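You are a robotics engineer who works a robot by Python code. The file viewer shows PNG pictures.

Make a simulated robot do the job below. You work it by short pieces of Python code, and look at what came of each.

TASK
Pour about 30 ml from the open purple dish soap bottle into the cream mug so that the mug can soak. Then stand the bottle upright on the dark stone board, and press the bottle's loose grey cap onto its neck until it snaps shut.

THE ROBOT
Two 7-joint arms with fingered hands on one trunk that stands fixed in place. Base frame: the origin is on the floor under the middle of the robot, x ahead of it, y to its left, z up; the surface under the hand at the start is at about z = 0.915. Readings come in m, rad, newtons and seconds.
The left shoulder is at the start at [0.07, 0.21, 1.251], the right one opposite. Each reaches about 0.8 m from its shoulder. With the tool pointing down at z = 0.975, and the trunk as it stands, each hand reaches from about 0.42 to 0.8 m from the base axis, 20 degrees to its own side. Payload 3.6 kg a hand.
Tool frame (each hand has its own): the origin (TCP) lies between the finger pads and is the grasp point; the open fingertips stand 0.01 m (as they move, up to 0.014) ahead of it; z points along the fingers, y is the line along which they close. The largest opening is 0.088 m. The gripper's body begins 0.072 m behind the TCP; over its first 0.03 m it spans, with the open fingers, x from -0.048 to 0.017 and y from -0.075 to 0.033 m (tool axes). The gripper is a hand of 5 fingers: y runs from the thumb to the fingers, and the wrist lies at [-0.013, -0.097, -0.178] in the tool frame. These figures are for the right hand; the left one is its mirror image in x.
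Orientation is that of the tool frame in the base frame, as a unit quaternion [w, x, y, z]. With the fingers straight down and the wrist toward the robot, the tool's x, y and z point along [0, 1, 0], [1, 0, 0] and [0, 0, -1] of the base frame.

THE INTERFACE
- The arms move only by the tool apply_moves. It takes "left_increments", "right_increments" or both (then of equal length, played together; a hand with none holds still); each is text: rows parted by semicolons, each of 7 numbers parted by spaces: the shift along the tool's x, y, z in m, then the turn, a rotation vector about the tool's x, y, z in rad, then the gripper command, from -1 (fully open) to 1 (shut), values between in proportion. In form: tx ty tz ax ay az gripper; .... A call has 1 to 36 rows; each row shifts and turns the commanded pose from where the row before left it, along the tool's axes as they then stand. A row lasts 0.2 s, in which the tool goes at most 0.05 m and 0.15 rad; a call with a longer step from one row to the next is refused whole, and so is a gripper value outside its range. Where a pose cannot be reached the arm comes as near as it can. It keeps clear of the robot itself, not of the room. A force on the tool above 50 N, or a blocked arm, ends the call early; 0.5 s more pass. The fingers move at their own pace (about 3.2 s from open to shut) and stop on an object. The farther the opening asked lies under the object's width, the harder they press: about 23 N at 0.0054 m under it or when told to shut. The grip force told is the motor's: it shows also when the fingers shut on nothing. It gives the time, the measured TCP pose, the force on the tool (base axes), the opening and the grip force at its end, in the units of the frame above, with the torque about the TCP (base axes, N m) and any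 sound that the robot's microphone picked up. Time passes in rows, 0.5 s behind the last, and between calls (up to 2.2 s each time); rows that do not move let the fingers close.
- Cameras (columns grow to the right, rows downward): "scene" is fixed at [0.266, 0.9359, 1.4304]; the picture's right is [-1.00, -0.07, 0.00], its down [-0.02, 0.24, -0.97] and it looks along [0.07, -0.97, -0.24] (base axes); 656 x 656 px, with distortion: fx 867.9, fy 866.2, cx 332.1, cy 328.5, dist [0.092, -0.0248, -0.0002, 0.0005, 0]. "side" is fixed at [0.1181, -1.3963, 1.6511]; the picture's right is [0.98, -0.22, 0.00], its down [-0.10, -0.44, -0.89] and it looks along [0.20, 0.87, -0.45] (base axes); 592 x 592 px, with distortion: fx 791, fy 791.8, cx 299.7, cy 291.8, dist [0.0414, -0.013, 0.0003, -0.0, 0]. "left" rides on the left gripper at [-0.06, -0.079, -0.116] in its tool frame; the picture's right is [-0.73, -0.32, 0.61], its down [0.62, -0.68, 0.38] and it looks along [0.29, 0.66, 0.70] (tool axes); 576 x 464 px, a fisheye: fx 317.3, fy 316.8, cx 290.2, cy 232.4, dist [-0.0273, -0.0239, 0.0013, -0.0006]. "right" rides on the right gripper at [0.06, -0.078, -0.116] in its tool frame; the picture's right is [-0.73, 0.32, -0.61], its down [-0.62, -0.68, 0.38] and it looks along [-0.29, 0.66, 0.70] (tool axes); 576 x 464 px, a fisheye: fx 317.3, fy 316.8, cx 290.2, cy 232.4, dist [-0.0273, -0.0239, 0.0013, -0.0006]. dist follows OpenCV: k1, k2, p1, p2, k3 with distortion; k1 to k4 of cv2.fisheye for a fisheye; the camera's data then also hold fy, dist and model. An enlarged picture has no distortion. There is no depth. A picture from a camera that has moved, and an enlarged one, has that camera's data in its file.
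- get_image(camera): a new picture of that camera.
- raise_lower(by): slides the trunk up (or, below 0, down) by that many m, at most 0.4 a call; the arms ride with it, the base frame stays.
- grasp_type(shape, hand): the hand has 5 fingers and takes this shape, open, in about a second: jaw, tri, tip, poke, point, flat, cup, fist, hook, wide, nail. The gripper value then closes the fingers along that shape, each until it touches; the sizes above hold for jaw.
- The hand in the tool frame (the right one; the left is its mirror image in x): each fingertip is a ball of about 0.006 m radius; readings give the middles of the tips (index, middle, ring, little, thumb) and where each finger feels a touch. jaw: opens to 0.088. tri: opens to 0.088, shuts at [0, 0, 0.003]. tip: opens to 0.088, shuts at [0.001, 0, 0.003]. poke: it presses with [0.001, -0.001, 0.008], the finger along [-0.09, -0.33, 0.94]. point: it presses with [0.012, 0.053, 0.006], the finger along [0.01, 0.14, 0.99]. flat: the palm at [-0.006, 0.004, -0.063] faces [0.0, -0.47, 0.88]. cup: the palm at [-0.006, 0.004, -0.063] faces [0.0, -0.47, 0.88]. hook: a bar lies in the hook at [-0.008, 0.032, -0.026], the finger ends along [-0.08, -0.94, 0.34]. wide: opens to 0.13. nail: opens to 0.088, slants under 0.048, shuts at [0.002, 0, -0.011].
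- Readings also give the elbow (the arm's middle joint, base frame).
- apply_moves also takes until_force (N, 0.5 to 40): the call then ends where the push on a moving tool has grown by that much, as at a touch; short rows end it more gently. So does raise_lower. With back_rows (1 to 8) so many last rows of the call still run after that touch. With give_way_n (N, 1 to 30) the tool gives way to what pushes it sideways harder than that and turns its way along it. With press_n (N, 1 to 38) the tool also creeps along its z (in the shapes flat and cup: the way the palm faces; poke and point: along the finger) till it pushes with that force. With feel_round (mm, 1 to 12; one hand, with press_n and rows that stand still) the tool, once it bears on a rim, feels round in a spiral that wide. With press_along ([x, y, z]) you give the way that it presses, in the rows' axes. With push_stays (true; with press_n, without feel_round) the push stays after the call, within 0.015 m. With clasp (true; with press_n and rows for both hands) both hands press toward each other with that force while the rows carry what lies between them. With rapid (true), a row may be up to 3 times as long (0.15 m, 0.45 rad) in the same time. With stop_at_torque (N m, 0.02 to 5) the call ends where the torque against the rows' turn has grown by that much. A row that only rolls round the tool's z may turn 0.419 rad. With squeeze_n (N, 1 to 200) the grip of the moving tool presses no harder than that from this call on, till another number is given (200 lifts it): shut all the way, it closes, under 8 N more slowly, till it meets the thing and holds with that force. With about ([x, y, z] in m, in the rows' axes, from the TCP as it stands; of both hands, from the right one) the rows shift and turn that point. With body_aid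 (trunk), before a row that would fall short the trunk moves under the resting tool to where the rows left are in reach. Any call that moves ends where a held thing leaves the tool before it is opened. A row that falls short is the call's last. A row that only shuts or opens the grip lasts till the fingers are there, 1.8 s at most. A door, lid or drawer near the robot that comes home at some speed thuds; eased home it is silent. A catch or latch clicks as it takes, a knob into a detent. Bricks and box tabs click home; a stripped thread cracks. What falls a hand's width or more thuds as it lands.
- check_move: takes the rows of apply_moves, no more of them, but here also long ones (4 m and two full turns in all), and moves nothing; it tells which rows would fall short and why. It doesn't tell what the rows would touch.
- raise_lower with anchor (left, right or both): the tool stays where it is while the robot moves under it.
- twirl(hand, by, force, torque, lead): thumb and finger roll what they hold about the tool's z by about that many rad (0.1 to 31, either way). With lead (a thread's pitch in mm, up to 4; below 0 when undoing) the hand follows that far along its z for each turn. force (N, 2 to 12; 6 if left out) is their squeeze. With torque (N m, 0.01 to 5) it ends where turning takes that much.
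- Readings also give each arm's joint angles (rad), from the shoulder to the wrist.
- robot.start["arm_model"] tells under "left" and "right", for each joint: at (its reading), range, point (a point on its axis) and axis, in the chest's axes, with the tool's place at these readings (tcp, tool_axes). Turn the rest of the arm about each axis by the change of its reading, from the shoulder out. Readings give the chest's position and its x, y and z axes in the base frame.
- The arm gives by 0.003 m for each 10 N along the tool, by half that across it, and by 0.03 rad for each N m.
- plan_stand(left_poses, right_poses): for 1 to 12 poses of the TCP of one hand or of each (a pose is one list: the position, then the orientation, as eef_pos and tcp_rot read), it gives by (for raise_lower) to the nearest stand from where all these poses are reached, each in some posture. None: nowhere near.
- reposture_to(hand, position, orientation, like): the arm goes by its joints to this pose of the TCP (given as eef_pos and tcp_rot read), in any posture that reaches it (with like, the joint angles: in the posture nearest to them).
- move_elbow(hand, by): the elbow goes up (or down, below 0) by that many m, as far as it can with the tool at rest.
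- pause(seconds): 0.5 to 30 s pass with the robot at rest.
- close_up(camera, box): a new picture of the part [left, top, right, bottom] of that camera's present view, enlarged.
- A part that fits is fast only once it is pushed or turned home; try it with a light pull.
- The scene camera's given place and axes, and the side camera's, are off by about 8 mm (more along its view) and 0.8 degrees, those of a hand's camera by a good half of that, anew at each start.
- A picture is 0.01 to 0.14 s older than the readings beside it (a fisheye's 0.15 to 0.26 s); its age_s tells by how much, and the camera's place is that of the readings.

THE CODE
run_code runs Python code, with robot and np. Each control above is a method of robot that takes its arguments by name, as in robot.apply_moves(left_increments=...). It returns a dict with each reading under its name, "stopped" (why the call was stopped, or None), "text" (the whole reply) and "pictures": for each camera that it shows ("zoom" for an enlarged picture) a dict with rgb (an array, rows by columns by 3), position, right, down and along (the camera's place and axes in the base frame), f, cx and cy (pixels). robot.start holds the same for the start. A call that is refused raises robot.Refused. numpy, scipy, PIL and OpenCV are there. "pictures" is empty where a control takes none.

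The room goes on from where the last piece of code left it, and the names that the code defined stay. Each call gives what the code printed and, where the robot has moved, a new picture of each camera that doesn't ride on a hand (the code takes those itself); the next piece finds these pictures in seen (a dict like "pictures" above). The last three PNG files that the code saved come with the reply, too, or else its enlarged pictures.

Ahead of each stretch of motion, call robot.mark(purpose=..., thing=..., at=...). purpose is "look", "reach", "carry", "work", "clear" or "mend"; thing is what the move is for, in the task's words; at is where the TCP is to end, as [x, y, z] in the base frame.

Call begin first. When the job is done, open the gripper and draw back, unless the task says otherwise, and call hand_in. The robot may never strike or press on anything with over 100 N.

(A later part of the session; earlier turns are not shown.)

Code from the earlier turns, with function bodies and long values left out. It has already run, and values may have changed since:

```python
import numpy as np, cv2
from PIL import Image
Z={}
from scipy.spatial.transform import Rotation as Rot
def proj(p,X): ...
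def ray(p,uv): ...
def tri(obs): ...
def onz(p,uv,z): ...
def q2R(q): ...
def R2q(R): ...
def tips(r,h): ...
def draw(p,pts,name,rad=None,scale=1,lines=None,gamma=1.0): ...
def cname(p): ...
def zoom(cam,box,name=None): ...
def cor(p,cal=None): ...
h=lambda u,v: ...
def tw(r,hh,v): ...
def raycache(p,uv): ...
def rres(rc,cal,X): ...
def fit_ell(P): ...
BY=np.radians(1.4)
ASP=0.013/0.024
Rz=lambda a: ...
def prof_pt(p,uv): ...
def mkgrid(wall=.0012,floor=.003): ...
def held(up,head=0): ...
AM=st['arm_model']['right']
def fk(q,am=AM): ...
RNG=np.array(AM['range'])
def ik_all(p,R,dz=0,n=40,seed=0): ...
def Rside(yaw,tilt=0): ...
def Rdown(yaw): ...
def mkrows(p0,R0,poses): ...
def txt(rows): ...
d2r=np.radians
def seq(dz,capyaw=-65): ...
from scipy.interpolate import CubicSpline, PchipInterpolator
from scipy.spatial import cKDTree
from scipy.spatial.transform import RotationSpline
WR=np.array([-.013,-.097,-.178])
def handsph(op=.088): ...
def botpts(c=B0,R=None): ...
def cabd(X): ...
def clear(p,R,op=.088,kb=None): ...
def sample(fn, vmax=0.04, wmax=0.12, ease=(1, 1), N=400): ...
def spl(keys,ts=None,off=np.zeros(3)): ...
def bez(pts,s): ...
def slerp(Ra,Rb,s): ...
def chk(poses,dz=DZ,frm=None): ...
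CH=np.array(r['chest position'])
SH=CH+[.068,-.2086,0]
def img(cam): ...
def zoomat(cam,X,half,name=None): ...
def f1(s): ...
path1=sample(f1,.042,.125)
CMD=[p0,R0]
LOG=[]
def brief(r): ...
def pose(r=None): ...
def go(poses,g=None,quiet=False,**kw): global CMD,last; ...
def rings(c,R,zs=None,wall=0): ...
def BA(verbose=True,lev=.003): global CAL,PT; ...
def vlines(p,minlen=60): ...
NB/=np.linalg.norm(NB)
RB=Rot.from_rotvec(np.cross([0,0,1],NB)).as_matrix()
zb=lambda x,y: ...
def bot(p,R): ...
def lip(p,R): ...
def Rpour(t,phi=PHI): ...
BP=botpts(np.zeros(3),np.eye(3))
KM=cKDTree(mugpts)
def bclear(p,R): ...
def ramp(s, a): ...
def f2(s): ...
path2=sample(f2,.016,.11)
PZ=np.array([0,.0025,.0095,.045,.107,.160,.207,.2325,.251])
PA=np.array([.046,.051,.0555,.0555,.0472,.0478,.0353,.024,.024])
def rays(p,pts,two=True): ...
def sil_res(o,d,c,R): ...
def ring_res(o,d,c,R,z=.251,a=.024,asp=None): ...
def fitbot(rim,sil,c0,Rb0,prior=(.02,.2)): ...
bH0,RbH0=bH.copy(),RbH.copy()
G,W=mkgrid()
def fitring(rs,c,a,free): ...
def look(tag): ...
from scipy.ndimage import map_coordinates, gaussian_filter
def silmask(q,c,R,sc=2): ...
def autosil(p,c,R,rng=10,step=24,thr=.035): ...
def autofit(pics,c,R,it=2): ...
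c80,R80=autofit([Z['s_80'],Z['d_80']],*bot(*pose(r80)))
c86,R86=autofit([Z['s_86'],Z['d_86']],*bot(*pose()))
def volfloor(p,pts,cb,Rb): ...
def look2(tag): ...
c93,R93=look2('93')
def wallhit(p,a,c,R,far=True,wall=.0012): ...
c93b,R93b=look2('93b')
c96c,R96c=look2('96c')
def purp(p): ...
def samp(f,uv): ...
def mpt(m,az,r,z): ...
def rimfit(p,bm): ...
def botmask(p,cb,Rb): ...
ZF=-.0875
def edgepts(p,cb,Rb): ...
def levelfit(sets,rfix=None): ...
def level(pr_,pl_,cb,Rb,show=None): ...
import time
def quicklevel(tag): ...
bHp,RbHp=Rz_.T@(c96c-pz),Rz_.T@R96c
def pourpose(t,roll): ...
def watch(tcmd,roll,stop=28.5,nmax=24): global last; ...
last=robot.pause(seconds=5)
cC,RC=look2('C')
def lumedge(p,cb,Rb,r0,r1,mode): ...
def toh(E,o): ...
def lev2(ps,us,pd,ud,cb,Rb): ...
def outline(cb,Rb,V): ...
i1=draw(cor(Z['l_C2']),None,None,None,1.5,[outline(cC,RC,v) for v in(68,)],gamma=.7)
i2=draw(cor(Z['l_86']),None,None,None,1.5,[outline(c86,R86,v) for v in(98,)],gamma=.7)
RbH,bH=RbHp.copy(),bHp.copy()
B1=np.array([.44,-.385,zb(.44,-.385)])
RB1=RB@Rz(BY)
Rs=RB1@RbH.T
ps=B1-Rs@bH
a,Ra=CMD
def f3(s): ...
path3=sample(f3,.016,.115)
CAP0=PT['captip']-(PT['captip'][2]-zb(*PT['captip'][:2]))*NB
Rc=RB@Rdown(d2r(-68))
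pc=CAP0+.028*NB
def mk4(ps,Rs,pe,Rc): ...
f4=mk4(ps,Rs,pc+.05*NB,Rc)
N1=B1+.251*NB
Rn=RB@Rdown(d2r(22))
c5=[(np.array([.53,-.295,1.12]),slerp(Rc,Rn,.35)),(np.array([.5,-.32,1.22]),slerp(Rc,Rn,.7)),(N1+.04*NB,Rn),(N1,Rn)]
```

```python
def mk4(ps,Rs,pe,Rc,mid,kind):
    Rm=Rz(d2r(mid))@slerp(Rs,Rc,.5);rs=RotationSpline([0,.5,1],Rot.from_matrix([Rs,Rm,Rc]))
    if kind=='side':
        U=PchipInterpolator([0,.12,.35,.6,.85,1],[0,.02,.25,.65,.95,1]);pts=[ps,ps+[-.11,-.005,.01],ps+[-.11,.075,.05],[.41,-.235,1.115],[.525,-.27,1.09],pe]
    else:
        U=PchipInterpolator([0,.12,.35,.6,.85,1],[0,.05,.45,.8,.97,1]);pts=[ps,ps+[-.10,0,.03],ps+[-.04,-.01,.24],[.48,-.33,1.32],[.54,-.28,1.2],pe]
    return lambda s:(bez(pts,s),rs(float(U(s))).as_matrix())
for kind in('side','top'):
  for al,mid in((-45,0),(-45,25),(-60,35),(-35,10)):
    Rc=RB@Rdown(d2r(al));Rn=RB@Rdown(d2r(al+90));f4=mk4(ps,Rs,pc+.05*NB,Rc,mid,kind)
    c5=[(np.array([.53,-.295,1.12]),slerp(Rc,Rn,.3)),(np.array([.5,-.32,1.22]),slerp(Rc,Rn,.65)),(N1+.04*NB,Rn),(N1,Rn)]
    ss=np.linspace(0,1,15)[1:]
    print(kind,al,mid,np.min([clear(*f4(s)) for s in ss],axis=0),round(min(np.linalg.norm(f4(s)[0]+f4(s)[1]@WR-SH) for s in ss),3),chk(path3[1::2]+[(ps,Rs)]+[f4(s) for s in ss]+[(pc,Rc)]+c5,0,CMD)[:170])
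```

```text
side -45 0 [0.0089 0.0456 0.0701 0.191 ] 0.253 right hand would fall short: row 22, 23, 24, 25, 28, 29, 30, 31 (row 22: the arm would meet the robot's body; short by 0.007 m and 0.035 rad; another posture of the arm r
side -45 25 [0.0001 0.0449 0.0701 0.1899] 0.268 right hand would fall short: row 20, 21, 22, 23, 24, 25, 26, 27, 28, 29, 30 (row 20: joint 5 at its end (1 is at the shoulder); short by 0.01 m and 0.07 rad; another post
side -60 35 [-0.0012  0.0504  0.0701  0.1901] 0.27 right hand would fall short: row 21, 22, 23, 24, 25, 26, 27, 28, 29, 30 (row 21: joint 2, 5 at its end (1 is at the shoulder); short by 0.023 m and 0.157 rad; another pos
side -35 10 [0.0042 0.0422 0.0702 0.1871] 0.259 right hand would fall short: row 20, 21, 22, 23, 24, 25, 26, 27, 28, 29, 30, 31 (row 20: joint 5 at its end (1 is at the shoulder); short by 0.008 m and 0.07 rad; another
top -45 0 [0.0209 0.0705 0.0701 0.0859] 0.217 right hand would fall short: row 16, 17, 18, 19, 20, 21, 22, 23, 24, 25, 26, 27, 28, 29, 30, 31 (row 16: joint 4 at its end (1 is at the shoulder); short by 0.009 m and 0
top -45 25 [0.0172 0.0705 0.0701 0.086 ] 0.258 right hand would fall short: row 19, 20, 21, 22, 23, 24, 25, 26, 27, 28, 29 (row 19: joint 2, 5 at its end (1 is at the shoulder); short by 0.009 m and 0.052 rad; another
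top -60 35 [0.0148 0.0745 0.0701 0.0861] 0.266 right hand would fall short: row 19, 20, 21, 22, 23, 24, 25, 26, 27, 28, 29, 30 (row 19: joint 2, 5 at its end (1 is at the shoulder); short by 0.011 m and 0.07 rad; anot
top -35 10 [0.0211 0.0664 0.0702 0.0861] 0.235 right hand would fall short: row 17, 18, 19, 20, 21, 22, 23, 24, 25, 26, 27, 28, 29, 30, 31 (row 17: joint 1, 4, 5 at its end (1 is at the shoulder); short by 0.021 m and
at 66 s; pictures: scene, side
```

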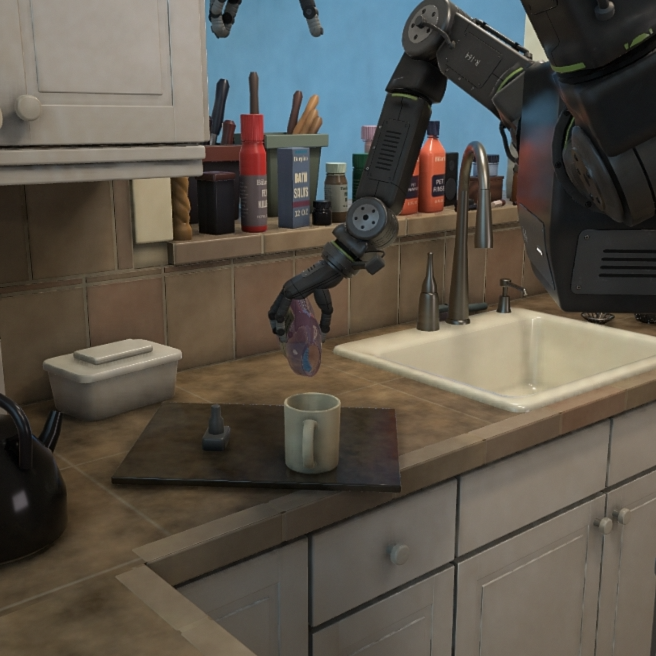

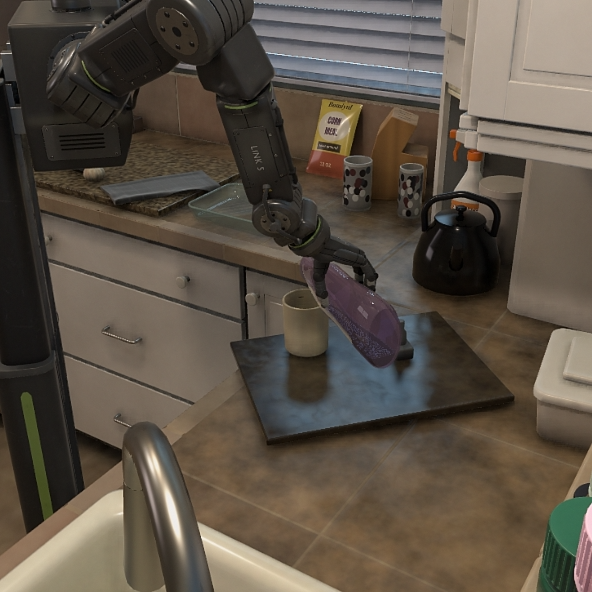

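```python
AX=np.array(AM['axis']);AX/=np.linalg.norm(AX,axis=1)[:,None];PN=np.array(AM['point']);AT=np.array(AM['at']);TCP0=np.array(AM['tcp']);u_,s_,v_=np.linalg.svd(np.array(AM['tool_axes']).T);TA=u_@v_
KS=[np.array([[0,-a[2],a[1]],[a[2],0,-a[0]],[-a[1],a[0],0]]) for a in AX];KS2=[k@k for k in KS]
def fkj(q):
    R=np.eye(3);t=CH.copy();P=np.zeros((7,3));A=np.zeros((7,3))
    for i in range(7):
        P[i]=R@PN[i]+t;A[i]=R@AX[i];d=q[i]-AT[i];Ri=np.eye(3)+np.sin(d)*KS[i]+(1-np.cos(d))*KS2[i];t=R@(PN[i]-Ri@PN[i])+t;R=R@Ri
    p=R@TCP0+t;return p,R@TA,P,np.r_[np.cross(A,p-P).T,A.T]
def logR(R):
    w=np.array([R[2,1]-R[1,2],R[0,2]-R[2,0],R[1,0]-R[0,1]])/2;s=np.linalg.norm(w);return w if s<1e-8 else w/s*np.arctan2(s,(np.trace(R)-1)/2)
def track(q,poses,sub=3,kn=0.0):
    q=np.array(q,float);out=[];pa,Ra=fkj(q)[:2];errs=[]
    for k in poses:
        for s in np.arange(1,sub+1)/sub:
            pt,Rt=pa*(1-s)+k[0]*s,slerp(Ra,k[1],s)
            for it in range(4):
                p,R,P,J=fkj(q);e=np.r_[pt-p,logR(Rt@R.T)];w=np.ones(7)
                z=kn*(np.maximum(0,RNG[:,0]+.25-q)-np.maximum(0,q-RNG[:,1]+.25))
                for rep in range(3):
                    Jw=J*w;Ji=Jw.T@np.linalg.inv(Jw@Jw.T+1e-5*np.eye(6));dq=Ji@e+w*z-Ji@(Jw@z);bad=((q+dq>RNG[:,1])|(q+dq<RNG[:,0]))&(w>0)
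                    if not bad.any(): break
                    w[bad]=0
                dq*=min(1,.15/max(np.abs(dq).max(),1e-9));q=np.clip(q+dq,RNG[:,0],RNG[:,1])
        pa,Ra=k[0],k[1];out.append(q.copy());errs.append(np.linalg.norm(e))
    return np.array(out),np.array(errs)
for kn in(0,.1):
    Q,E=track([0.62,2.307,-0.463,2.143,2.093,-0.848,0.199],path1,kn=kn);print(Q[-1],E.max(),LOG[0]['right_joint angles'])
    Q,E=track(LOG[1]['right_joint angles'],path2,kn=kn);print(Q[-1],E.max(),LOG[2]['right_joint angles'])
qn=last['right_joint angles'];print(qn)
Q,E=track(qn,path3);print(Q[::3],Q[-1])
for nm,(p,R) in {'pick-65':(pc,RB@Rdown(d2r(-65))),'pick-45':(pc,RB@Rdown(d2r(-45))),'pick-20':(pc,RB@Rdown(d2r(-20))),'n25':(N1+.02*NB,Rdown(d2r(25))),'n45':(N1+.02*NB,Rdown(d2r(45))),'n-20':(N1+.02*NB,Rdown(d2r(-20)))}.items():
    o=ik_all(p,R,.145,n=40);print(nm)
    for a_ in sorted([x for x in o if x[1][5]<0],key=lambda x:x[2][2]): print('   ',round(a_[0],2),np.round(a_[1],2),np.round(a_[2],2))
```

```text
[-0.4801  0.8995 -0.543   2.011   1.9023  1.412   0.47  ] 0.0001558730386161273 [-0.557, 0.813, -0.412, 2.023, 1.85, 1.312, 0.428]
[-0.7771  2.3813 -0.3154  2.0063  1.7327  0.3941  0.4235] 3.949046821135954e-05 [-0.707, 2.292, -0.3, 2.032, 1.77, 0.297, 0.318]
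[-0.5503  0.8115 -0.422   2.011   1.848   1.313   0.4382] 0.005543876262018632 [-0.557, 0.813, -0.412, 2.023, 1.85, 1.312, 0.428]
[-0.7643  2.3527 -0.3037  2.0063  1.7266  0.3631  0.41  ] 3.821581798095138e-05 [-0.707, 2.292, -0.3, 2.032, 1.77, 0.297, 0.318]
[-0.67, 2.26, -0.284, 2.201, 2.634, 0.463, -0.684]
[[-0.673   2.2201 -0.2742  2.1885  2.6207  0.4572 -0.6722]
 [-0.5383  1.9557 -0.3691  2.1911  2.5036  0.5252 -0.5837]
 [-0.3774  1.7667 -0.5491  2.1712  2.3096  0.6599 -0.3367]
 [-0.3498  1.6371 -0.621   2.1414  2.1902  0.8571 -0.094 ]
 [-0.3497  1.4791 -0.6242  2.1104  2.1475  1.0324  0.0668]
 [-0.3344  1.2897 -0.6025  2.077   2.1302  1.1755  0.1834]
 [-0.2945  1.0793 -0.5796  2.0295  2.1139  1.2956  0.2898]
 [-0.2563  0.9477 -0.5934  1.9347  2.0692  1.3236  0.3753]] [-0.2563  0.9477 -0.5934  1.9347  2.0692  1.3236  0.3753]
pick-65
    0.01 [ 0.31 -0.09  0.09  1.44 -0.69 -1.41  1.06] [ 0.19 -0.19  1.11]
    0.05 [ 0.32 -0.15  0.16  1.44 -0.75 -1.37  1.01] [ 0.19 -0.17  1.12]
    0.09 [ 0.33 -0.2   0.23  1.44 -0.8  -1.32  0.97] [ 0.19 -0.15  1.12]
    0.0 [ 0.41 -0.4   0.5   1.44 -1.   -1.15  0.82] [ 0.21 -0.1   1.14]
    0.0 [ 1.16  0.67 -1.81  1.44  0.68 -1.41  2.23] [ 0.3  -0.38  1.29]
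    0.0 [ 1.16  0.67 -1.81  1.44  0.68 -1.41  2.23] [ 0.3  -0.38  1.29]
    0.0 [ 1.16  0.67 -1.81  1.44  0.68 -1.41  2.23] [ 0.3  -0.38  1.29]
    0.01 [ 1.16  0.67 -1.82  1.44  0.69 -1.41  2.23] [ 0.3  -0.38  1.29]
    0.01 [ 1.17  0.67 -1.84  1.44  0.69 -1.4   2.24] [ 0.31 -0.38  1.29]
    0.01 [ 1.18  0.67 -1.84  1.44  0.69 -1.4   2.24] [ 0.31 -0.38  1.29]
    0.02 [ 1.19  0.67 -1.86  1.44  0.7  -1.4   2.25] [ 0.31 -0.38  1.29]
    0.02 [ 1.2   0.66 -1.87  1.44  0.71 -1.39  2.25] [ 0.31 -0.38  1.29]
    0.03 [ 1.56  0.43 -2.54  1.44  1.08 -1.07  2.53] [ 0.36 -0.32  1.37]
pick-45
    0.18 [ 0.23 -0.09  0.15  1.55 -0.53 -1.24  0.66] [ 0.17 -0.19  1.11]
    0.07 [ 0.23  0.14 -0.1   1.55 -0.35 -1.34  0.9 ] [ 0.17 -0.25  1.11]
    0.11 [ 0.29 -0.29  0.38  1.56 -0.66 -1.12  0.47] [ 0.18 -0.13  1.12]
    0.04 [ 0.32 -0.36  0.47  1.56 -0.71 -1.06  0.4 ] [ 0.19 -0.11  1.13]
    0.0 [ 0.31  0.42 -0.43  1.55 -0.11 -1.41  1.19] [ 0.18 -0.32  1.13]
    0.0 [ 0.31  0.43 -0.45  1.55 -0.1  -1.41  1.2 ] [ 0.18 -0.33  1.13]
    0.0 [ 0.47  0.63 -0.79  1.55  0.11 -1.41  1.46] [ 0.21 -0.37  1.17]
    0.02 [ 0.58  0.7  -0.97  1.55  0.2  -1.4   1.58] [ 0.22 -0.39  1.2 ]
    0.03 [ 0.66  0.73 -1.1   1.55  0.26 -1.38  1.65] [ 0.23 -0.4   1.21]
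    0.07 [ 0.8   0.77 -1.32  1.55  0.35 -1.34  1.76] [ 0.25 -0.4   1.24]
    0.09 [ 0.86  0.78 -1.41  1.55  0.38 -1.33  1.81] [ 0.25 -0.41  1.25]
    0.16 [ 1.1   0.78 -1.75  1.55  0.51 -1.25  1.97] [ 0.28 -0.41  1.28]
pick-20
    0.26 [ 0.17  0.09  0.08  1.62 -0.12 -1.16  0.28] [ 0.15 -0.24  1.1 ]
    0.25 [ 0.22 -0.15  0.33  1.62 -0.23 -1.11  0.  ] [ 0.16 -0.17  1.1 ]
    0.24 [ 0.19  0.4  -0.25  1.62  0.05 -1.17  0.65] [ 0.15 -0.32  1.12]
    0.0 [ 0.36 -0.4   0.65  1.62 -0.35 -1.03 -0.32] [ 0.19 -0.11  1.13]
    0.25 [ 0.24  0.52 -0.39  1.62  0.11 -1.16  0.79] [ 0.16 -0.35  1.14]
    0.34 [ 0.56  0.83 -1.    1.62  0.29 -1.08  1.24] [ 0.2  -0.42  1.21]
    0.45 [ 1.01  0.9  -1.65  1.62  0.4  -0.97  1.59] [ 0.25 -0.43  1.28]
    0.45 [ 1.04  0.9  -1.69  1.62  0.4  -0.96  1.61] [ 0.25 -0.43  1.29]
n25
    0.13 [-0.11  1.18  0.34  2.05  1.37 -1.29 -0.09] [ 0.09 -0.5   1.29]
    0.17 [-0.15  1.22  0.35  2.05  1.39 -1.24 -0.09] [ 0.08 -0.5   1.3 ]
    0.22 [-0.2   1.26  0.36  2.05  1.41 -1.2  -0.08] [ 0.08 -0.51  1.31]
    0.28 [-0.28  1.32  0.4   2.05  1.44 -1.14 -0.07] [ 0.08 -0.51  1.33]
    0.0 [-1.15  1.48  1.12  2.05  1.56 -0.92 -0.05] [ 0.07 -0.52  1.38]
    0.47 [ 1.43  1.65 -1.49  2.05  1.59 -0.87 -0.05] [ 0.08 -0.52  1.4 ]
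    0.47 [ 0.34  1.75 -0.51  2.05  1.69 -0.71 -0.07] [ 0.08 -0.51  1.44]
    0.47 [ 0.14  1.84 -0.38  2.05  1.77 -0.6  -0.09] [ 0.09 -0.51  1.47]
    0.29 [-0.19  2.22 -0.36  2.05  2.57 -0.23 -0.69] [ 0.13 -0.46  1.57]
    0.0 [-0.28  2.37 -0.4   2.05 -2.86 -0.21 -1.47] [ 0.15 -0.43  1.59]
n45
    0.27 [-0.12  1.39  0.21  1.9   1.75 -1.14 -0.54] [ 0.09 -0.51  1.34]
    0.41 [-0.6   1.52  0.58  1.9   1.86 -1.   -0.58] [ 0.09 -0.52  1.38]
    0.47 [ 0.95  1.6  -1.02  1.9   1.92 -0.95 -0.6 ] [ 0.09 -0.52  1.4 ]
    0.47 [ 0.92  1.6  -0.98  1.9   1.92 -0.94 -0.6 ] [ 0.09 -0.52  1.4 ]
    0.59 [ 0.08  1.71 -0.24  1.9   2.04 -0.83 -0.67] [ 0.1  -0.52  1.43]
    0.4 [-0.16  1.99 -0.23  1.9   2.46 -0.6  -0.95] [ 0.12 -0.49  1.51]
    0.2 [-0.21  2.08 -0.25  1.9   2.66 -0.54 -1.11] [ 0.13 -0.48  1.53]
    0.15 [ 2.25  0.04  2.28  1.9  -1.67 -1.26 -2.49] [ 0.32 -0.24  1.57]
    0.01 [-0.46  2.56 -0.46  1.9  -2.41 -0.61 -2.1 ] [ 0.2  -0.39  1.61]
    0.0 [ 2.54  0.37  2.56  1.9  -2.06 -0.82 -2.34] [ 0.25 -0.34  1.61]
n-20
    0.04 [-0.06  1.38  0.1   2.25  0.91 -1.37  1.02] [ 0.1  -0.51  1.34]
    0.18 [-0.51  1.55  0.46  2.25  0.95 -1.23  1.13] [ 0.1  -0.52  1.39]
    0.13 [-1.02  1.56  0.96  2.25  0.96 -1.22  1.14] [ 0.1  -0.52  1.39]
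    0.2 [ 1.39  1.58 -1.45  2.25  0.96 -1.21  1.14] [ 0.1  -0.52  1.4 ]
    0.26 [-0.06  1.77 -0.11  2.25  0.99 -1.04  1.27] [ 0.1  -0.51  1.45]
    0.01 [ 2.14 -0.39  2.2   2.25 -1.   -0.93 -1.75] [ 0.32 -0.11  1.54]
    0.25 [-0.26  2.32 -0.23  2.25  0.9  -0.56  1.74] [ 0.15 -0.44  1.59]
    0.02 [-0.34  2.54 -0.3   2.25  0.67 -0.39  2.12] [ 0.18 -0.39  1.62]
    0.02 [ 2.49 -0.04  2.54  2.25 -0.85 -0.51 -2.22] [ 0.27 -0.22  1.63]
at 66 s; pictures: none, as the robot has not moved
```

```python
HS={o:handsph(o) for o in(.088,.055,.02)};KB0=cKDTree(BP)
def clr(q,op,cb,Rb,cap=False):
    p,R,P,J=fkj(q);s=HS[op];X=p+s[:,:3]@R.T;rr=s[:,3]
    F=np.array([P[5]*(1-t)+P[3]*t for t in(.15,.3,.45,.6,.8,1)]);X=np.r_[X,F];rr=np.r_[rr,[.05,.05,.05,.055,.06,.065]]
    if cap: X=np.r_[X,[p+R[:,2]*.015]];rr=np.r_[rr,.03]
    return np.array([(KB0.query((X-cb)@Rb,distance_upper_bound=.15)[0]-rr).min(),(KM.query(X,distance_upper_bound=.15)[0]-rr).min(),(cabd(X)-rr).min(),-.215-P[3][1]])
def build(x,psi_fix=None):
    psi,al=x[0],x[1];B=np.array([x[2],x[3],zb(x[2],x[3])]);Rb=RB@Rz(psi);Rs=Rb@RbH.T;ps=B-Rs@bH
    Rc=RB@Rdown(al);turn=(psi-d2r(91.6)+np.pi/2+d2r(-40))%np.pi-np.pi/2+d2r(40);Rn=RB@Rdown(al+turn);pe=pc+.055*NB;N=B+.251*NB
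    v=Rot.from_matrix(Rc@Rs.T).as_rotvec()
    pts=[ps,ps-Rs[:,2]*x[4]+[0,0,x[5]],x[6:9],x[9:12],pe+[0,0,.04],pe];rv=[np.zeros(3),v*.03,v*.4+x[12:15],v*.8+x[15:18],v,v]
    f4=lambda s:(bez(pts,s),Rot.from_rotvec(bez(rv,s)).as_matrix()@Rs)
    pts5=[pc,pc+[0,0,.12],np.array([x[18],x[19],1.30]),N+.10*NB,N+.045*NB]
    f5=lambda s:(bez(pts5,s),RB@Rdown(al+turn*bez([0,0,x[20],1,1],s)))
    a,Ra=CMD0
    f3=lambda s:(bez([a,a+[0,-.003,.005],ps+[0,0,.025],ps+[0,0,.06],ps+[0,0,.012]],s),slerp(Ra,Rs,1-ramp(max(0,(1-s-.04)/.96),.2)))
    return dict(B=B,Rb=Rb,ps=ps,Rs=Rs,Rc=Rc,Rn=Rn,N=N,f3=f3,f4=f4,f5=f5)
CMD0=[CMD[0].copy(),CMD[1].copy()]
def cost(x,lim,verbose=False):
    b=build(x);A=[b['f3'](s) for s in np.linspace(0,1,11)[1:]]+[(b['ps'],b['Rs'])];B_=[b['f4'](s) for s in np.linspace(0,1,21)[1:]]+[(pc,b['Rc'])];C=[b['f5'](s) for s in np.linspace(0,1,13)[1:]]+[(b['N']+.01*NB,b['Rn'])]
    Q,E=track(qn,A+B_+C,1,.1);n1,n2=len(A),len(A)+len(B_)
    c=300*np.maximum(0,E-.004).sum();mg=np.minimum(Q-RNG[:,0],RNG[:,1]-Q).min(1);c+=20*np.maximum(0,.12-mg).sum()
    cl=np.array([clr(Q[i],.088 if i<n1+13 else(.055 if i<n2 else .02),b['B'],b['Rb'],n2<=i<len(Q)-3) for i in range(n1,len(Q)-1)]);cl=np.minimum(cl,.2)
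    need=np.tile([.028,.03,.045,.02],(len(cl),1));need[:3,0]=[.008,.012,.02];need[-1,0]=0
    c+=150*np.maximum(0,need-cl).sum();dq=np.linalg.norm(np.diff(Q,axis=0),axis=1);P=np.array([k[0] for k in B_+C])
    c+=.5*dq.sum()+1.0*(dq**2).sum()+5*np.linalg.norm(np.diff(P,axis=0),axis=1).sum()
    c+=100*(np.maximum(0,lim[:,0]-x[:4])+np.maximum(0,x[:4]-lim[:,1]))@[1,1,10,10]
    if verbose:
        print('cost',c,'E',E.max(),'margin',mg.min(),'clear',cl[3:-1].min(0),'dq',dq.sum(),dq.max(),np.degrees(x[:2]),x[2:4])
        for i in range(n1-1,len(Q),2): print(np.round((A+B_+C)[i][0],3),np.round(Q[i],2),np.round(fkj(Q[i])[2][3],2))
    return c
SG=np.r_[.15,.2,.015,.01,.03,.03,[.04]*6,[.35]*6,.03,.03,.3]
def cem(x,lim,T=45,sg=None,seed=0):
    rs=np.random.RandomState(seed);sg=SG.copy() if sg is None else sg;best=(cost(x,lim),x);t0=time.time();g=0
    while time.time()-t0<T:
        X=x+sg*rs.randn(28,len(x));X[:,:4]=np.clip(X[:,:4],lim[:,0],lim[:,1]);X[0]=best[1];cs=np.array([cost(v,lim) for v in X]);i=np.argsort(cs)[:6];w=np.array([6,5,4,3,2,1])/21
        sg=.75*sg+.25*np.sqrt(w@(X[i]-x)**2);x=w@X[i];g+=1
        if cs[i[0]]<best[0]: best=(cs[i[0]],X[i[0]])
    print('gens',g,best[0]);return best[1],sg
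lim1=np.array([[d2r(-15),d2r(25)],[d2r(-90),d2r(0)],[.41,.47],[-.405,-.35]]);x1=np.r_[0,d2r(-40),.44,-.395,.1,.01,.33,-.31,1.11,.43,-.24,1.11,np.zeros(6),.53,-.3,.7]
lim3=np.array([[d2r(55),d2r(100)],[d2r(-60),d2r(20)],[.35,.48],[-.405,-.35]]);x3=np.r_[d2r(75),d2r(-20),.42,-.40,.05,.06,.40,-.44,1.27,.5,-.33,1.28,np.zeros(6),.53,-.3,.7]
t0=time.time();print(cost(x1,lim1),cost(x3,lim3),time.time()-t0)
x1,sg1=cem(x1,lim1,50);x3,sg3=cem(x3,lim3,50)
cost(x1,lim1,True);cost(x3,lim3,True)
```

```text
1983.871170013363 291.4788662139999 0.12670159339904785
gens 33 912.7337653395189
gens 35 21.603112807154503
cost 912.7337653395189 E 0.30313188408843383 margin 0.0043543011033420065 clear [ 0.0218  0.0393  0.0571 -0.1064] dq 10.486790040312945 0.6783188262169367 [-14.9981 -80.9667] [ 0.4695 -0.4016]
[ 0.462 -0.4    1.061] [-0.18  0.56 -0.36  1.77  1.98  1.3   0.14] [ 0.05 -0.37  1.13]
[ 0.392 -0.375  1.085] [-0.44  0.6  -0.32  2.02  1.86  1.35  0.09] [-0.02 -0.38  1.15]
[ 0.354 -0.348  1.094] [-0.6   0.62 -0.34  2.08  1.65  1.33  0.12] [-0.05 -0.38  1.17]
[ 0.342 -0.324  1.099] [-0.66  0.66 -0.36  2.07  1.47  1.28  0.13] [-0.06 -0.39  1.18]
[ 0.352 -0.305  1.101] [-0.65  0.7  -0.37  2.07  1.42  1.2   0.08] [-0.05 -0.4   1.19]
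[ 0.377 -0.293  1.1  ] [-0.61  0.72 -0.35  2.12  1.54  1.08 -0.09] [-0.04 -0.41  1.19]
[ 0.413 -0.286  1.095] [-0.51  0.67 -0.32  2.2   1.9   0.99 -0.49] [-0.03 -0.4   1.17]
[ 0.454 -0.284  1.084] [-0.27  0.6  -0.34  2.23  2.42  1.19 -1.01] [ 0.03 -0.38  1.14]
[ 0.493 -0.286  1.064] [-0.02  0.12 -0.11  2.07  2.56  1.41 -1.68] [ 0.09 -0.24  1.09]
[ 0.524 -0.288  1.039] [ 0.33 -0.36  0.29  1.72  2.18  1.4  -2.12] [ 0.19 -0.11  1.13]
[ 0.536 -0.289  1.015] [ 0.51 -0.36  0.44  1.41  2.05  1.4  -2.08] [ 0.23 -0.11  1.15]
[ 0.536 -0.291  1.003] [ 0.48 -0.38  0.43  1.45  2.05  1.4  -2.1 ] [ 0.23 -0.11  1.15]
[ 0.531 -0.302  1.098] [ 0.6  -0.38  0.52  1.58  2.09  1.4  -2.44] [ 0.25 -0.11  1.17]
[ 0.52  -0.322  1.183] [ 0.77 -0.38  0.66  1.71  2.19  1.4  -2.94] [ 0.29 -0.11  1.2 ]
[ 0.502 -0.348  1.239] [ 0.68 -0.28  0.43  1.59  2.43  1.4  -2.94] [ 0.28 -0.14  1.18]
[ 0.483 -0.375  1.259] [ 0.55 -0.01  0.16  1.56  2.86  1.4  -2.94] [ 0.25 -0.21  1.15]
[ 0.468 -0.394  1.245] [ 0.32 -0.06 -0.02  1.77  2.86  1.4  -2.94] [ 0.19 -0.19  1.12]
[ 0.467 -0.397  1.194] [ 0.02 -0.04 -0.09  2.08  2.86  1.4  -2.94] [ 0.1  -0.2   1.09]
cost 21.603112807154503 E 0.005818530155649197 margin 0.02350816863172067 clear [0.0155 0.0388 0.0463 0.2   ] dq 8.76867667804984 0.4795042631365811 [87.6568 -5.0369] [ 0.4677 -0.4046]
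[ 0.468 -0.408  1.061] [ 0.3   0.88 -0.41  0.72  2.74 -1.39 -0.55] [ 0.16 -0.44  1.21]
[ 0.47  -0.413  1.149] [ 0.19  1.14 -0.34  1.11  2.74 -1.21 -0.29] [ 0.12 -0.49  1.27]
[ 0.476 -0.394  1.198] [ 0.29  1.32 -0.43  1.34  2.57 -1.11  0.03] [ 0.12 -0.51  1.32]
[ 0.487 -0.366  1.223] [ 0.55  1.36 -0.55  1.51  2.2  -1.11  0.44] [ 0.13 -0.51  1.34]
[ 0.501 -0.337  1.231] [ 0.76  1.3  -0.64  1.65  1.81 -1.19  0.78] [ 0.15 -0.5   1.34]
[ 0.516 -0.313  1.223] [ 0.88  1.23 -0.72  1.79  1.47 -1.24  1.  ] [ 0.18 -0.49  1.34]
[ 0.529 -0.296  1.2  ] [ 0.91  1.17 -0.82  1.89  1.16 -1.26  1.12] [ 0.19 -0.48  1.33]
[ 0.537 -0.288  1.16 ] [ 0.88  1.12 -0.92  1.95  0.87 -1.22  1.16] [ 0.2  -0.48  1.31]
[ 0.54  -0.286  1.108] [ 0.81  1.08 -1.01  1.92  0.66 -1.14  1.14] [ 0.2  -0.47  1.29]
[ 0.538 -0.287  1.053] [ 0.75  1.03 -1.08  1.84  0.55 -1.04  1.07] [ 0.2  -0.46  1.27]
[ 0.536 -0.289  1.015] [ 0.72  0.99 -1.12  1.75  0.52 -0.97  1.02] [ 0.2  -0.45  1.26]
[ 0.536 -0.291  1.003] [ 0.7   0.98 -1.12  1.73  0.5  -0.94  1.03] [ 0.2  -0.45  1.26]
[ 0.529 -0.302  1.098] [ 0.83  1.12 -1.06  1.92  0.69 -1.1   0.96] [ 0.2  -0.48  1.3 ]
[ 0.515 -0.322  1.183] [ 0.95  1.24 -0.97  2.03  0.9  -1.23  0.89] [ 0.18 -0.49  1.34]
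[ 0.497 -0.349  1.239] [ 1.04  1.35 -0.91  2.07  1.05 -1.29  0.82] [ 0.16 -0.51  1.37]
[ 0.479 -0.377  1.259] [ 1.06  1.46 -0.89  2.09  1.15 -1.27  0.78] [ 0.13 -0.51  1.38]
[ 0.466 -0.396  1.245] [ 1.01  1.55 -0.92  2.1   1.15 -1.17  0.77] [ 0.1  -0.52  1.4 ]
[ 0.465 -0.4    1.194] [ 0.92  1.56 -1.01  2.1   1.04 -1.03  0.84] [ 0.1  -0.52  1.39]
at 66 s; pictures: none, as the robot has not moved
```

```python
def build(x):
    psi,al=x[0],x[1];B=np.array([x[2],x[3],zb(x[2],x[3])]);Rb=RB@Rz(psi);Rs=Rb@RbH.T;ps=B-Rs@bH
    if FIX is not None: B,Rb,ps,Rs=FIX
    Rc=RB@Rdown(al);turn=psi+d2r(88.4);Rn=RB@Rdown(al+turn);pe=pc+.055*NB;N=B+.251*NB
    v=Rot.from_matrix(Rc@Rs.T).as_rotvec()
    pts=[ps,ps-Rs[:,2]*x[4]+[0,0,x[5]],x[6:9],x[9:12],x[21:24],pe+[0,0,.05],pe];rv=[np.zeros(3),x[12:15]*.15,x[12:15],x[15:18],v+x[24:27],v,v]
    f4=lambda s:(bez(pts,s),Rot.from_rotvec(bez(rv,s)).as_matrix()@Rs)
    pts5=[pc,pc+[0,0,.12],np.array([x[18],x[19],1.30]),N+.10*NB,N+.045*NB]
    f5=lambda s:(bez(pts5,s),RB@Rdown(al+turn*bez([0,0,x[20],1,1],s)))
    a,Ra=CMD0
    f3=lambda s:(bez([a,a+[0,-.003,.005],ps+[0,0,.025],ps+[0,0,.06],ps+[0,0,.012]],s),slerp(Ra,Rs,1-ramp(max(0,(1-s-.04)/.96),.2)))
    return dict(B=B,Rb=Rb,ps=ps,Rs=Rs,Rc=Rc,Rn=Rn,N=N,f3=f3,f4=f4,f5=f5)
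FIX=None
SG=np.r_[.1,.15,.01,.01,.03,.03,[.04]*6,[.25]*6,.03,.03,.3,[.04]*3,[.25]*3]
lim1=np.array([[d2r(-5),d2r(22)],[d2r(-60),d2r(-15)],[.42,.465],[-.40,-.36]])
rvv=lambda y,t:Rot.from_matrix(Rside(d2r(y),d2r(t))@Rside(0).T).as_rotvec()
cands=[]
for y1,t1,y2,t2 in((50,10,90,50),(70,20,110,60),(60,0,100,30),(40,30,100,80)):
  for zz in(1.2,1.32):
    x=np.r_[d2r(10),d2r(-35),.45,-.395,.08,.03,.36,-.46,zz-.05,.46,-.44,zz+.05,rvv(y1,t1),rvv(y2,t2),.53,-.3,.7,.55,-.29,1.3,0,0,.5];cands.append((cost(x,lim1),x))
print([round(c[0]) for c in cands]);x1=min(cands,key=lambda c:c[0])[1]
x1,sg1=cem(x1,lim1,100);cost(x1,lim1,True)
```

```text
[219, 191, 205, 235, 648, 178, 226, 236]
gens 78 15.990932030143851
cost 15.990932030143851 E 0.0044433462447578 margin 0.08922973737052287 clear [0.0271 0.0417 0.0579 0.2   ] dq 11.662874570727444 0.5481105847131668 [  3.2936 -25.3311] [ 0.4577 -0.3933]
[ 0.451 -0.393  1.06 ] [-0.21  0.93 -0.59  1.84  2.06  1.24  0.42] [ 0.05 -0.45  1.2 ]
[ 0.421 -0.407  1.064] [-0.3   1.11 -0.65  1.69  1.63  1.13  1.02] [ 0.05 -0.48  1.24]
[ 0.414 -0.423  1.114] [-0.21  1.27 -0.73  1.47  1.13  1.21  1.6 ] [ 0.07 -0.5   1.29]
[ 0.425 -0.426  1.174] [-0.06  1.39 -0.73  1.39  0.82  1.25  1.88] [ 0.09 -0.51  1.32]
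[ 0.449 -0.414  1.219] [ 0.02  1.56 -0.69  1.5   0.69  1.07  1.91] [ 0.09 -0.52  1.37]
[ 0.477 -0.39   1.237] [ 0.06  1.75 -0.66  1.74  0.75  0.67  1.75] [ 0.09 -0.52  1.43]
[ 0.503 -0.361  1.222] [ 0.32  1.71 -0.7   1.99  0.89 -0.01  1.43] [ 0.08 -0.52  1.43]
[ 0.523 -0.333  1.18 ] [ 0.6   1.43 -0.83  2.1   0.58 -0.74  1.46] [ 0.12 -0.51  1.35]
[ 0.533 -0.31   1.121] [ 0.67  1.14 -0.91  2.03  0.43 -1.17  1.37] [ 0.18 -0.48  1.29]
[ 0.536 -0.295  1.059] [ 0.69  0.96 -1.    1.88  0.38 -1.3   1.33] [ 0.21 -0.45  1.26]
[ 0.536 -0.289  1.015] [ 0.67  0.89 -1.04  1.76  0.37 -1.26  1.33] [ 0.21 -0.43  1.24]
[ 0.534 -0.288  1.003] [ 0.66  0.89 -1.06  1.74  0.36 -1.22  1.33] [ 0.21 -0.43  1.24]
[ 0.518 -0.285  1.098] [ 0.77  1.05 -1.    1.99  0.57 -1.29  1.16] [ 0.2  -0.47  1.28]
[ 0.496 -0.293  1.183] [ 0.9   1.25 -0.93  2.12  0.93 -1.2   0.8 ] [ 0.17 -0.49  1.34]
[ 0.475 -0.317  1.239] [ 0.97  1.41 -0.85  2.06  1.42 -1.09  0.18] [ 0.14 -0.51  1.37]
[ 0.461 -0.353  1.259] [ 0.98  1.45 -0.8   1.87  1.83 -1.18 -0.49] [ 0.13 -0.51  1.38]
[ 0.455 -0.383  1.245] [ 0.97  1.42 -0.81  1.7   1.99 -1.32 -0.9 ] [ 0.14 -0.51  1.38]
[ 0.455 -0.389  1.193] [ 0.88  1.42 -0.87  1.66  2.01 -1.23 -1.04] [ 0.13 -0.51  1.37]
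at 66 s; pictures: none, as the robot has not moved
```

```python
b=build(x1);B1,RB1,ps,Rs=b['B'],b['Rb'],b['ps'],b['Rs']
path3=sample(b['f3'],.016,.115)
print(np.min([bclear(p,R) for p,R in path3[:-2]],axis=0),np.min([clear(p,R,.045)[1:] for p,R in path3],axis=0))
allp=[b['f3'](s) for s in np.linspace(0,1,10)[1:]]+[(ps,Rs)]+[b['f4'](s) for s in np.linspace(0,1,17)[1:]]+[(pc,b['Rc'])]+[b['f5'](s) for s in np.linspace(0,1,8)[1:]]+[(b['N'],b['Rn'])]
res=chk(allp,0,CMD);res2=chk(path3+[(ps,Rs)],0,CMD);print(res,res2)
if res.startswith('every') and res2.startswith('every'):
    robot.mark(purpose='carry',thing='purple dish soap bottle',at=[float(a) for a in ps])
    r=go(path3,1)
    zoom('scene',[195,255,370,430],'s_up');zoom('side',[285,228,460,403],'d_up');Z['r_up']=img('right')
    cU,RU=autofit([Z['s_up'],Z['d_up'],Z['r_up']],*bot(*pose()),it=3)
    print(cU-B1,np.degrees(Rot.from_matrix(RU@RB1.T).as_rotvec()))
    for nm,f in(('s_up','a'),('d_up','b'),('r_up','c')): draw(cor(Z[nm]),None,f+'.png',None,2,rings(cU,RU,[.045,.16,.207,.251]),gamma=.6)
```

```text
[0.0231 0.0268 0.0527] [0.0541 0.0815 0.2006]
every row is in reach every row is in reach
t: 70.5
right_eef_pos: [0.4509, -0.3915, 1.0736]
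right_tcp_rot: [-0.013, 0.721, 0.042, 0.692]
right_force: [-0.3, 0.4, -1.7]
right_wrist_torque: [0.0, 0.01, -0.02]
right_opening: 0.0387
right_gripper_force: 23.3
right_shape: jaw
right_fingertips: [[0.0049, 0.0269, 0.0025], [-0.0093, 0.0273, 0.0028], [-0.0226, 0.0272, -0.0003], [-0.0354, 0.026, -0.0097], [-0.0012, -0.0316, 0.002]]
right_touch: [[0.0054, 0.022, 0.0035], [-0.0084, 0.023, 0.0029], [-0.0232, 0.0226, -0.0003], [-0.0366, 0.0233, -0.0086], [-0.0015, -0.0276, 0.0016]]
right_joint angles: [-0.293, 0.897, -0.466, 1.904, 2.039, 1.189, 0.344]
right_elbow: [0.0355, -0.4441, 1.194]
right joints allow a turn about the tool's z of: [0.873, -4.014]
chest position: [0.001, -0.0025, 1.3939]
stopped None err mm [0.3 2.  1.3] deg [-0.35 -0.11 -0.07]
n 151 med res mm 0.29 tilt 2.17
[-0.001  -0.0026  0.0126] [-1.1888  0.3695  0.554 ]
at 71 s; pictures: scene, side, a.png, b.png, c.png
```

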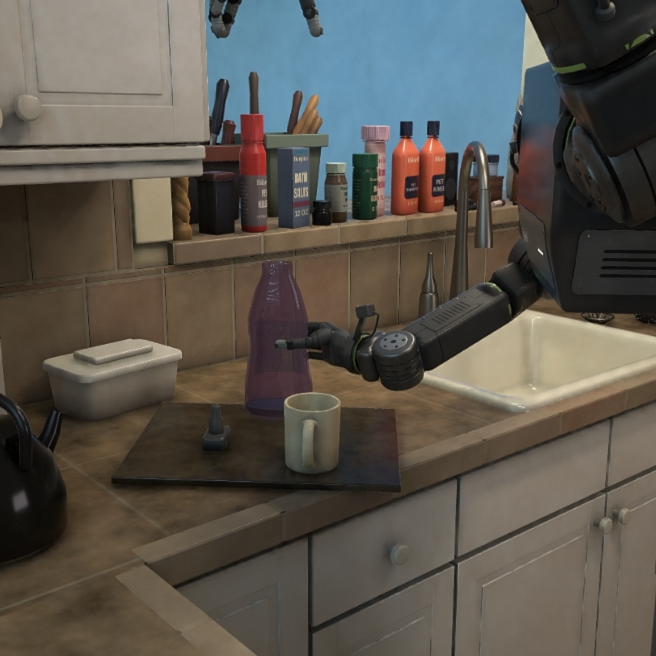

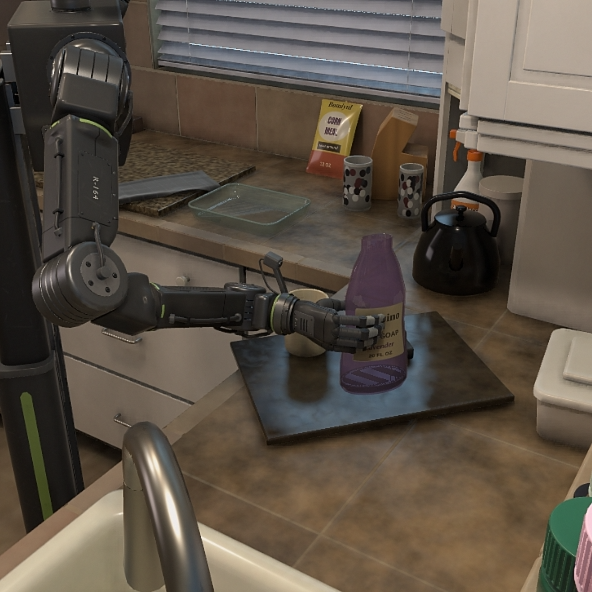

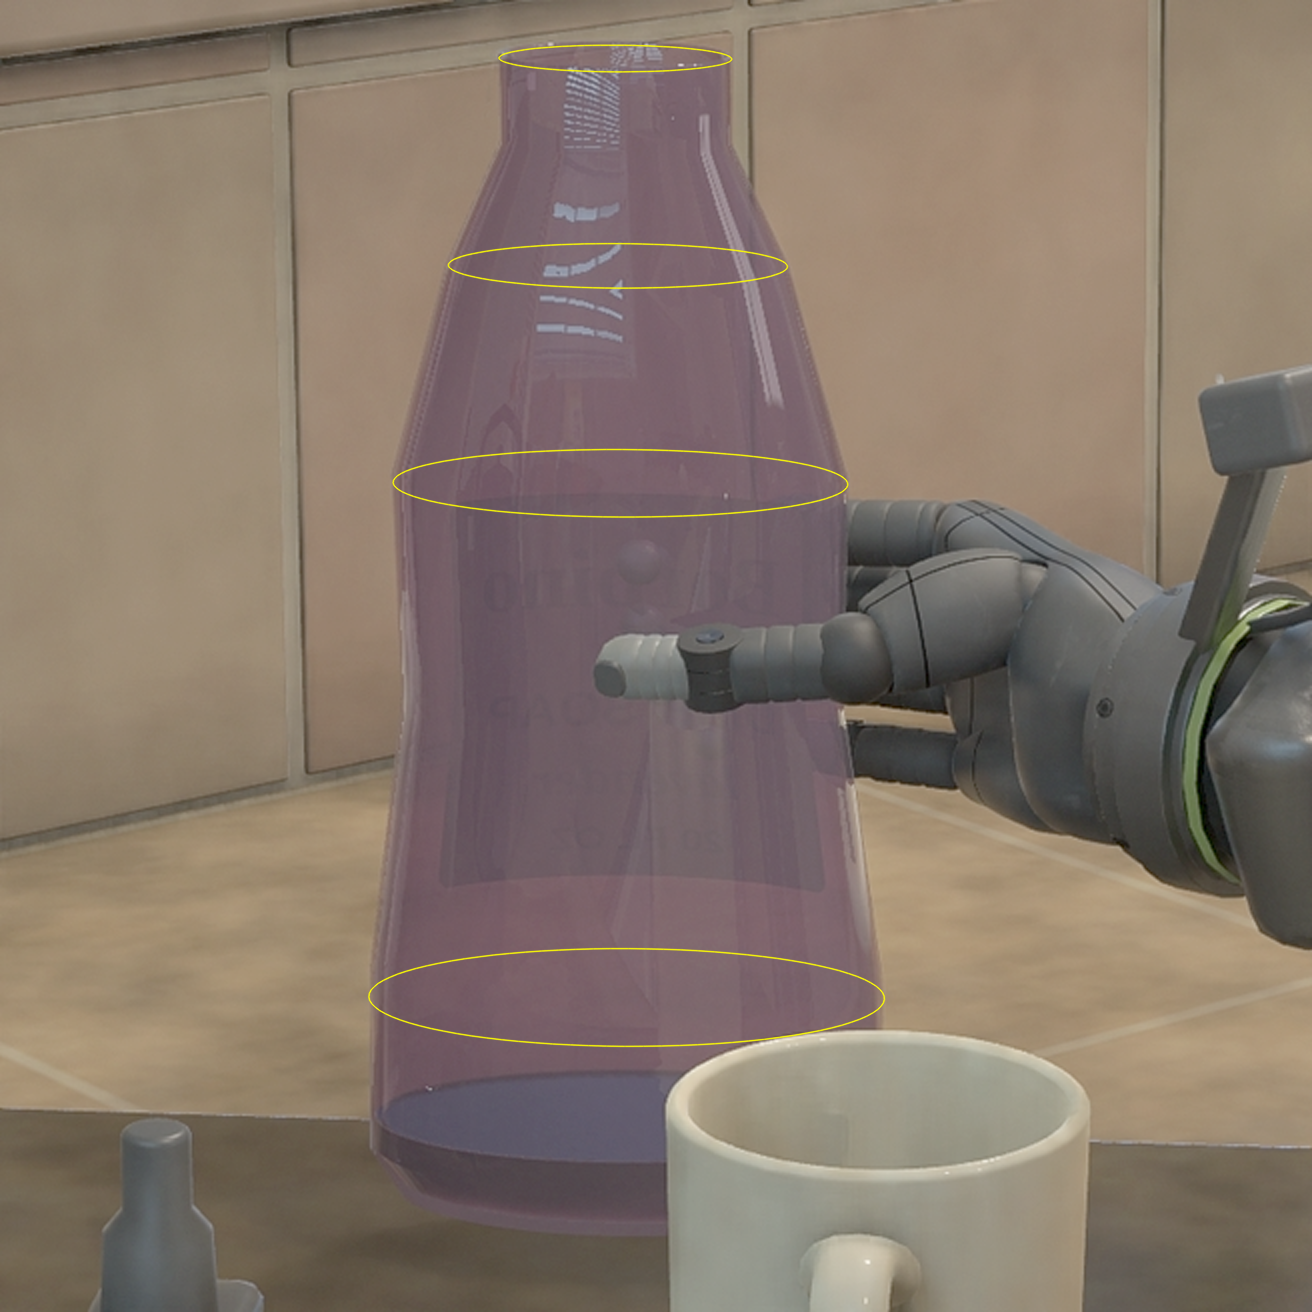

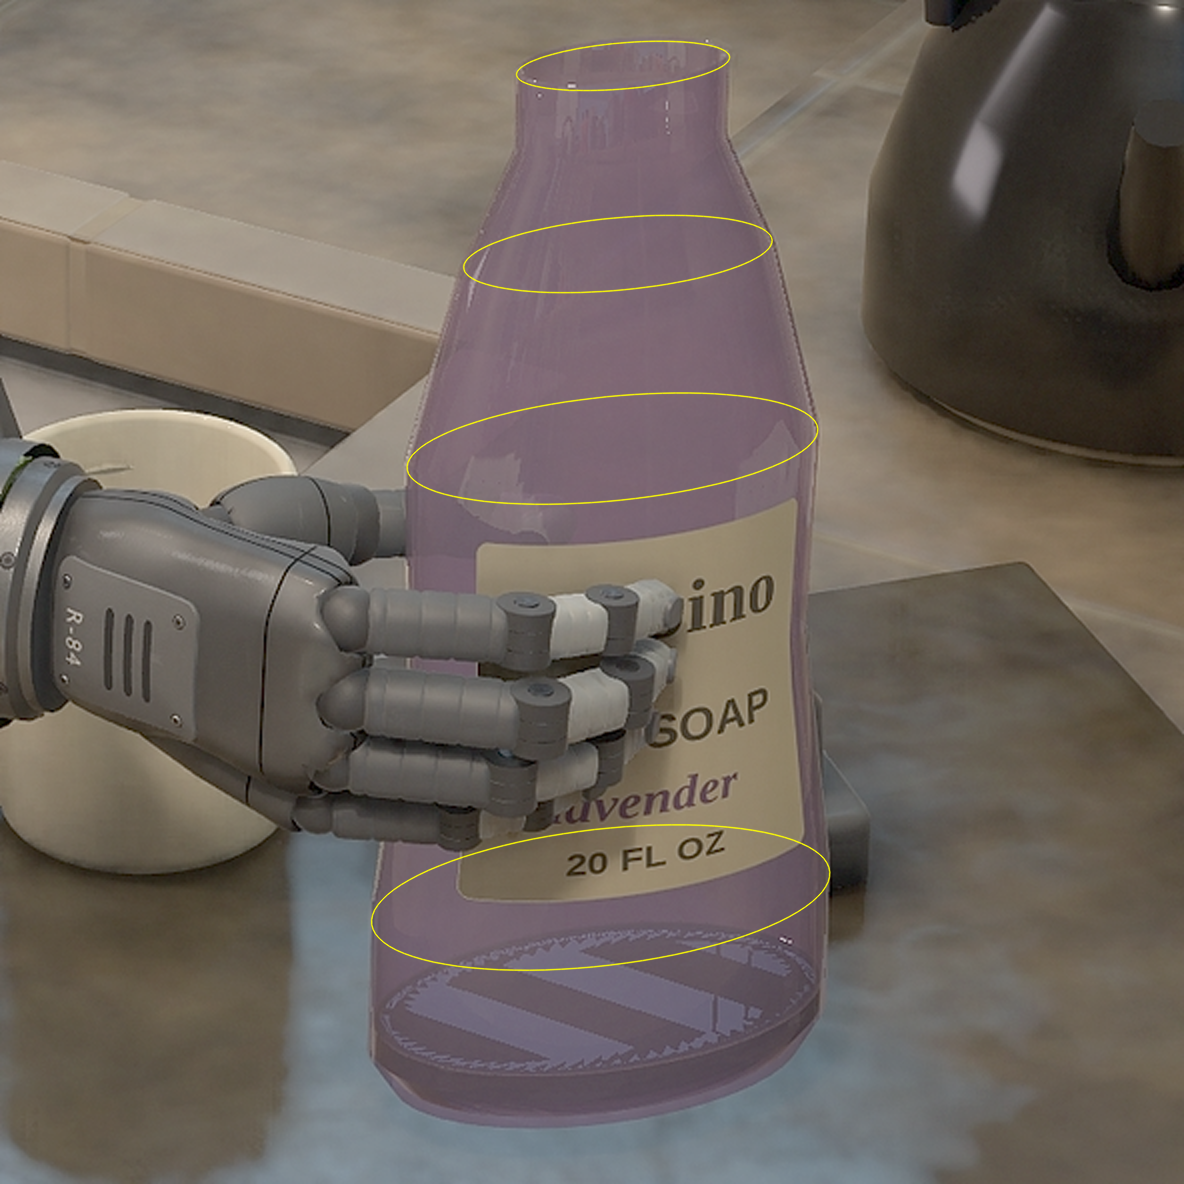

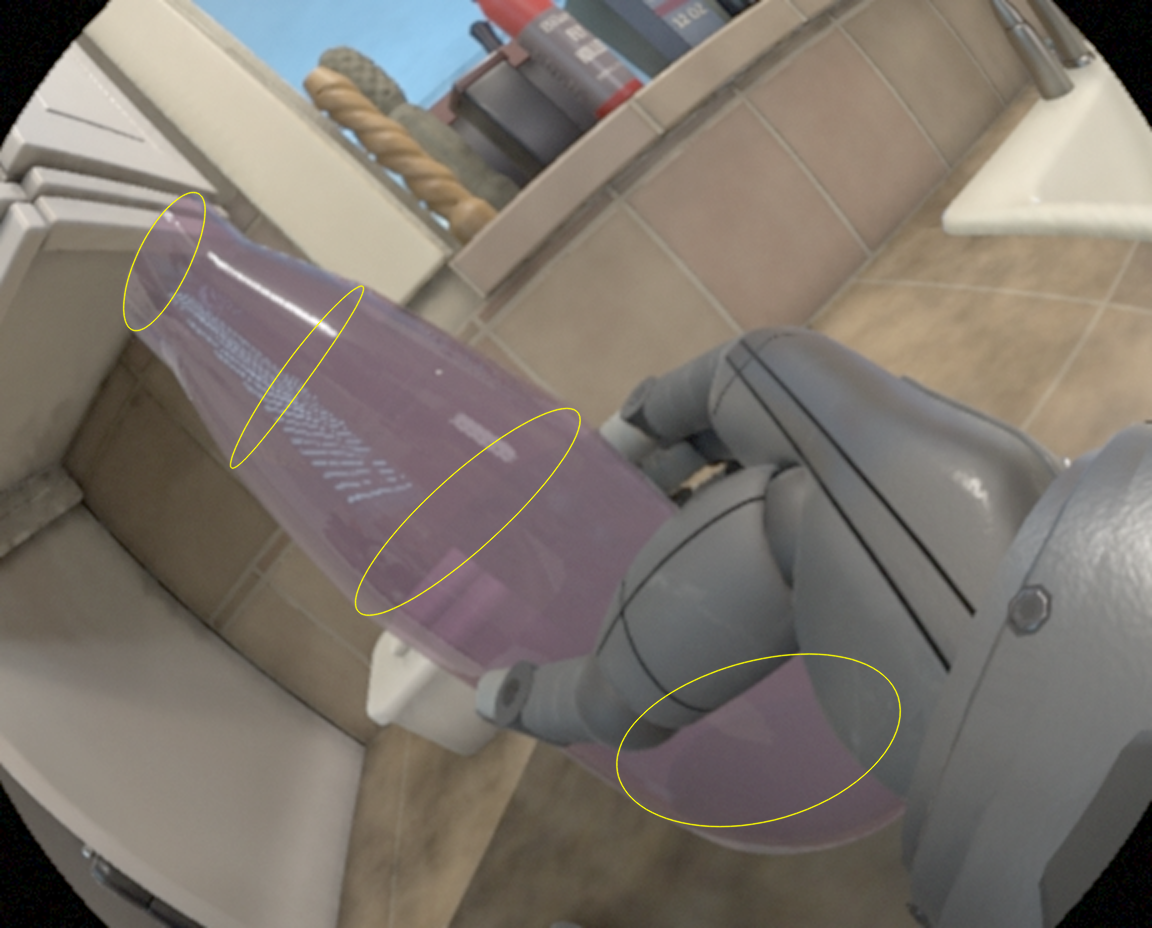

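```python
zoom('side',[333,330,413,410],'d_bot2');zoom('scene',[236,368,336,468],'s_bot2')
draw(Z['d_bot2'],None,'a.png',None,2,gamma=.55)
i1=draw(Z['s_mug'],None,None,None,3,gamma=.5)[400:1150,100:850];i2=draw(Z['s_bot2'],None,None,None,3,gamma=.5)[400:1150,100:850]
Image.fromarray(np.hstack([i1,i2])).save('b.png')
```

```text
at 71 s; pictures: a.png, b.png
```

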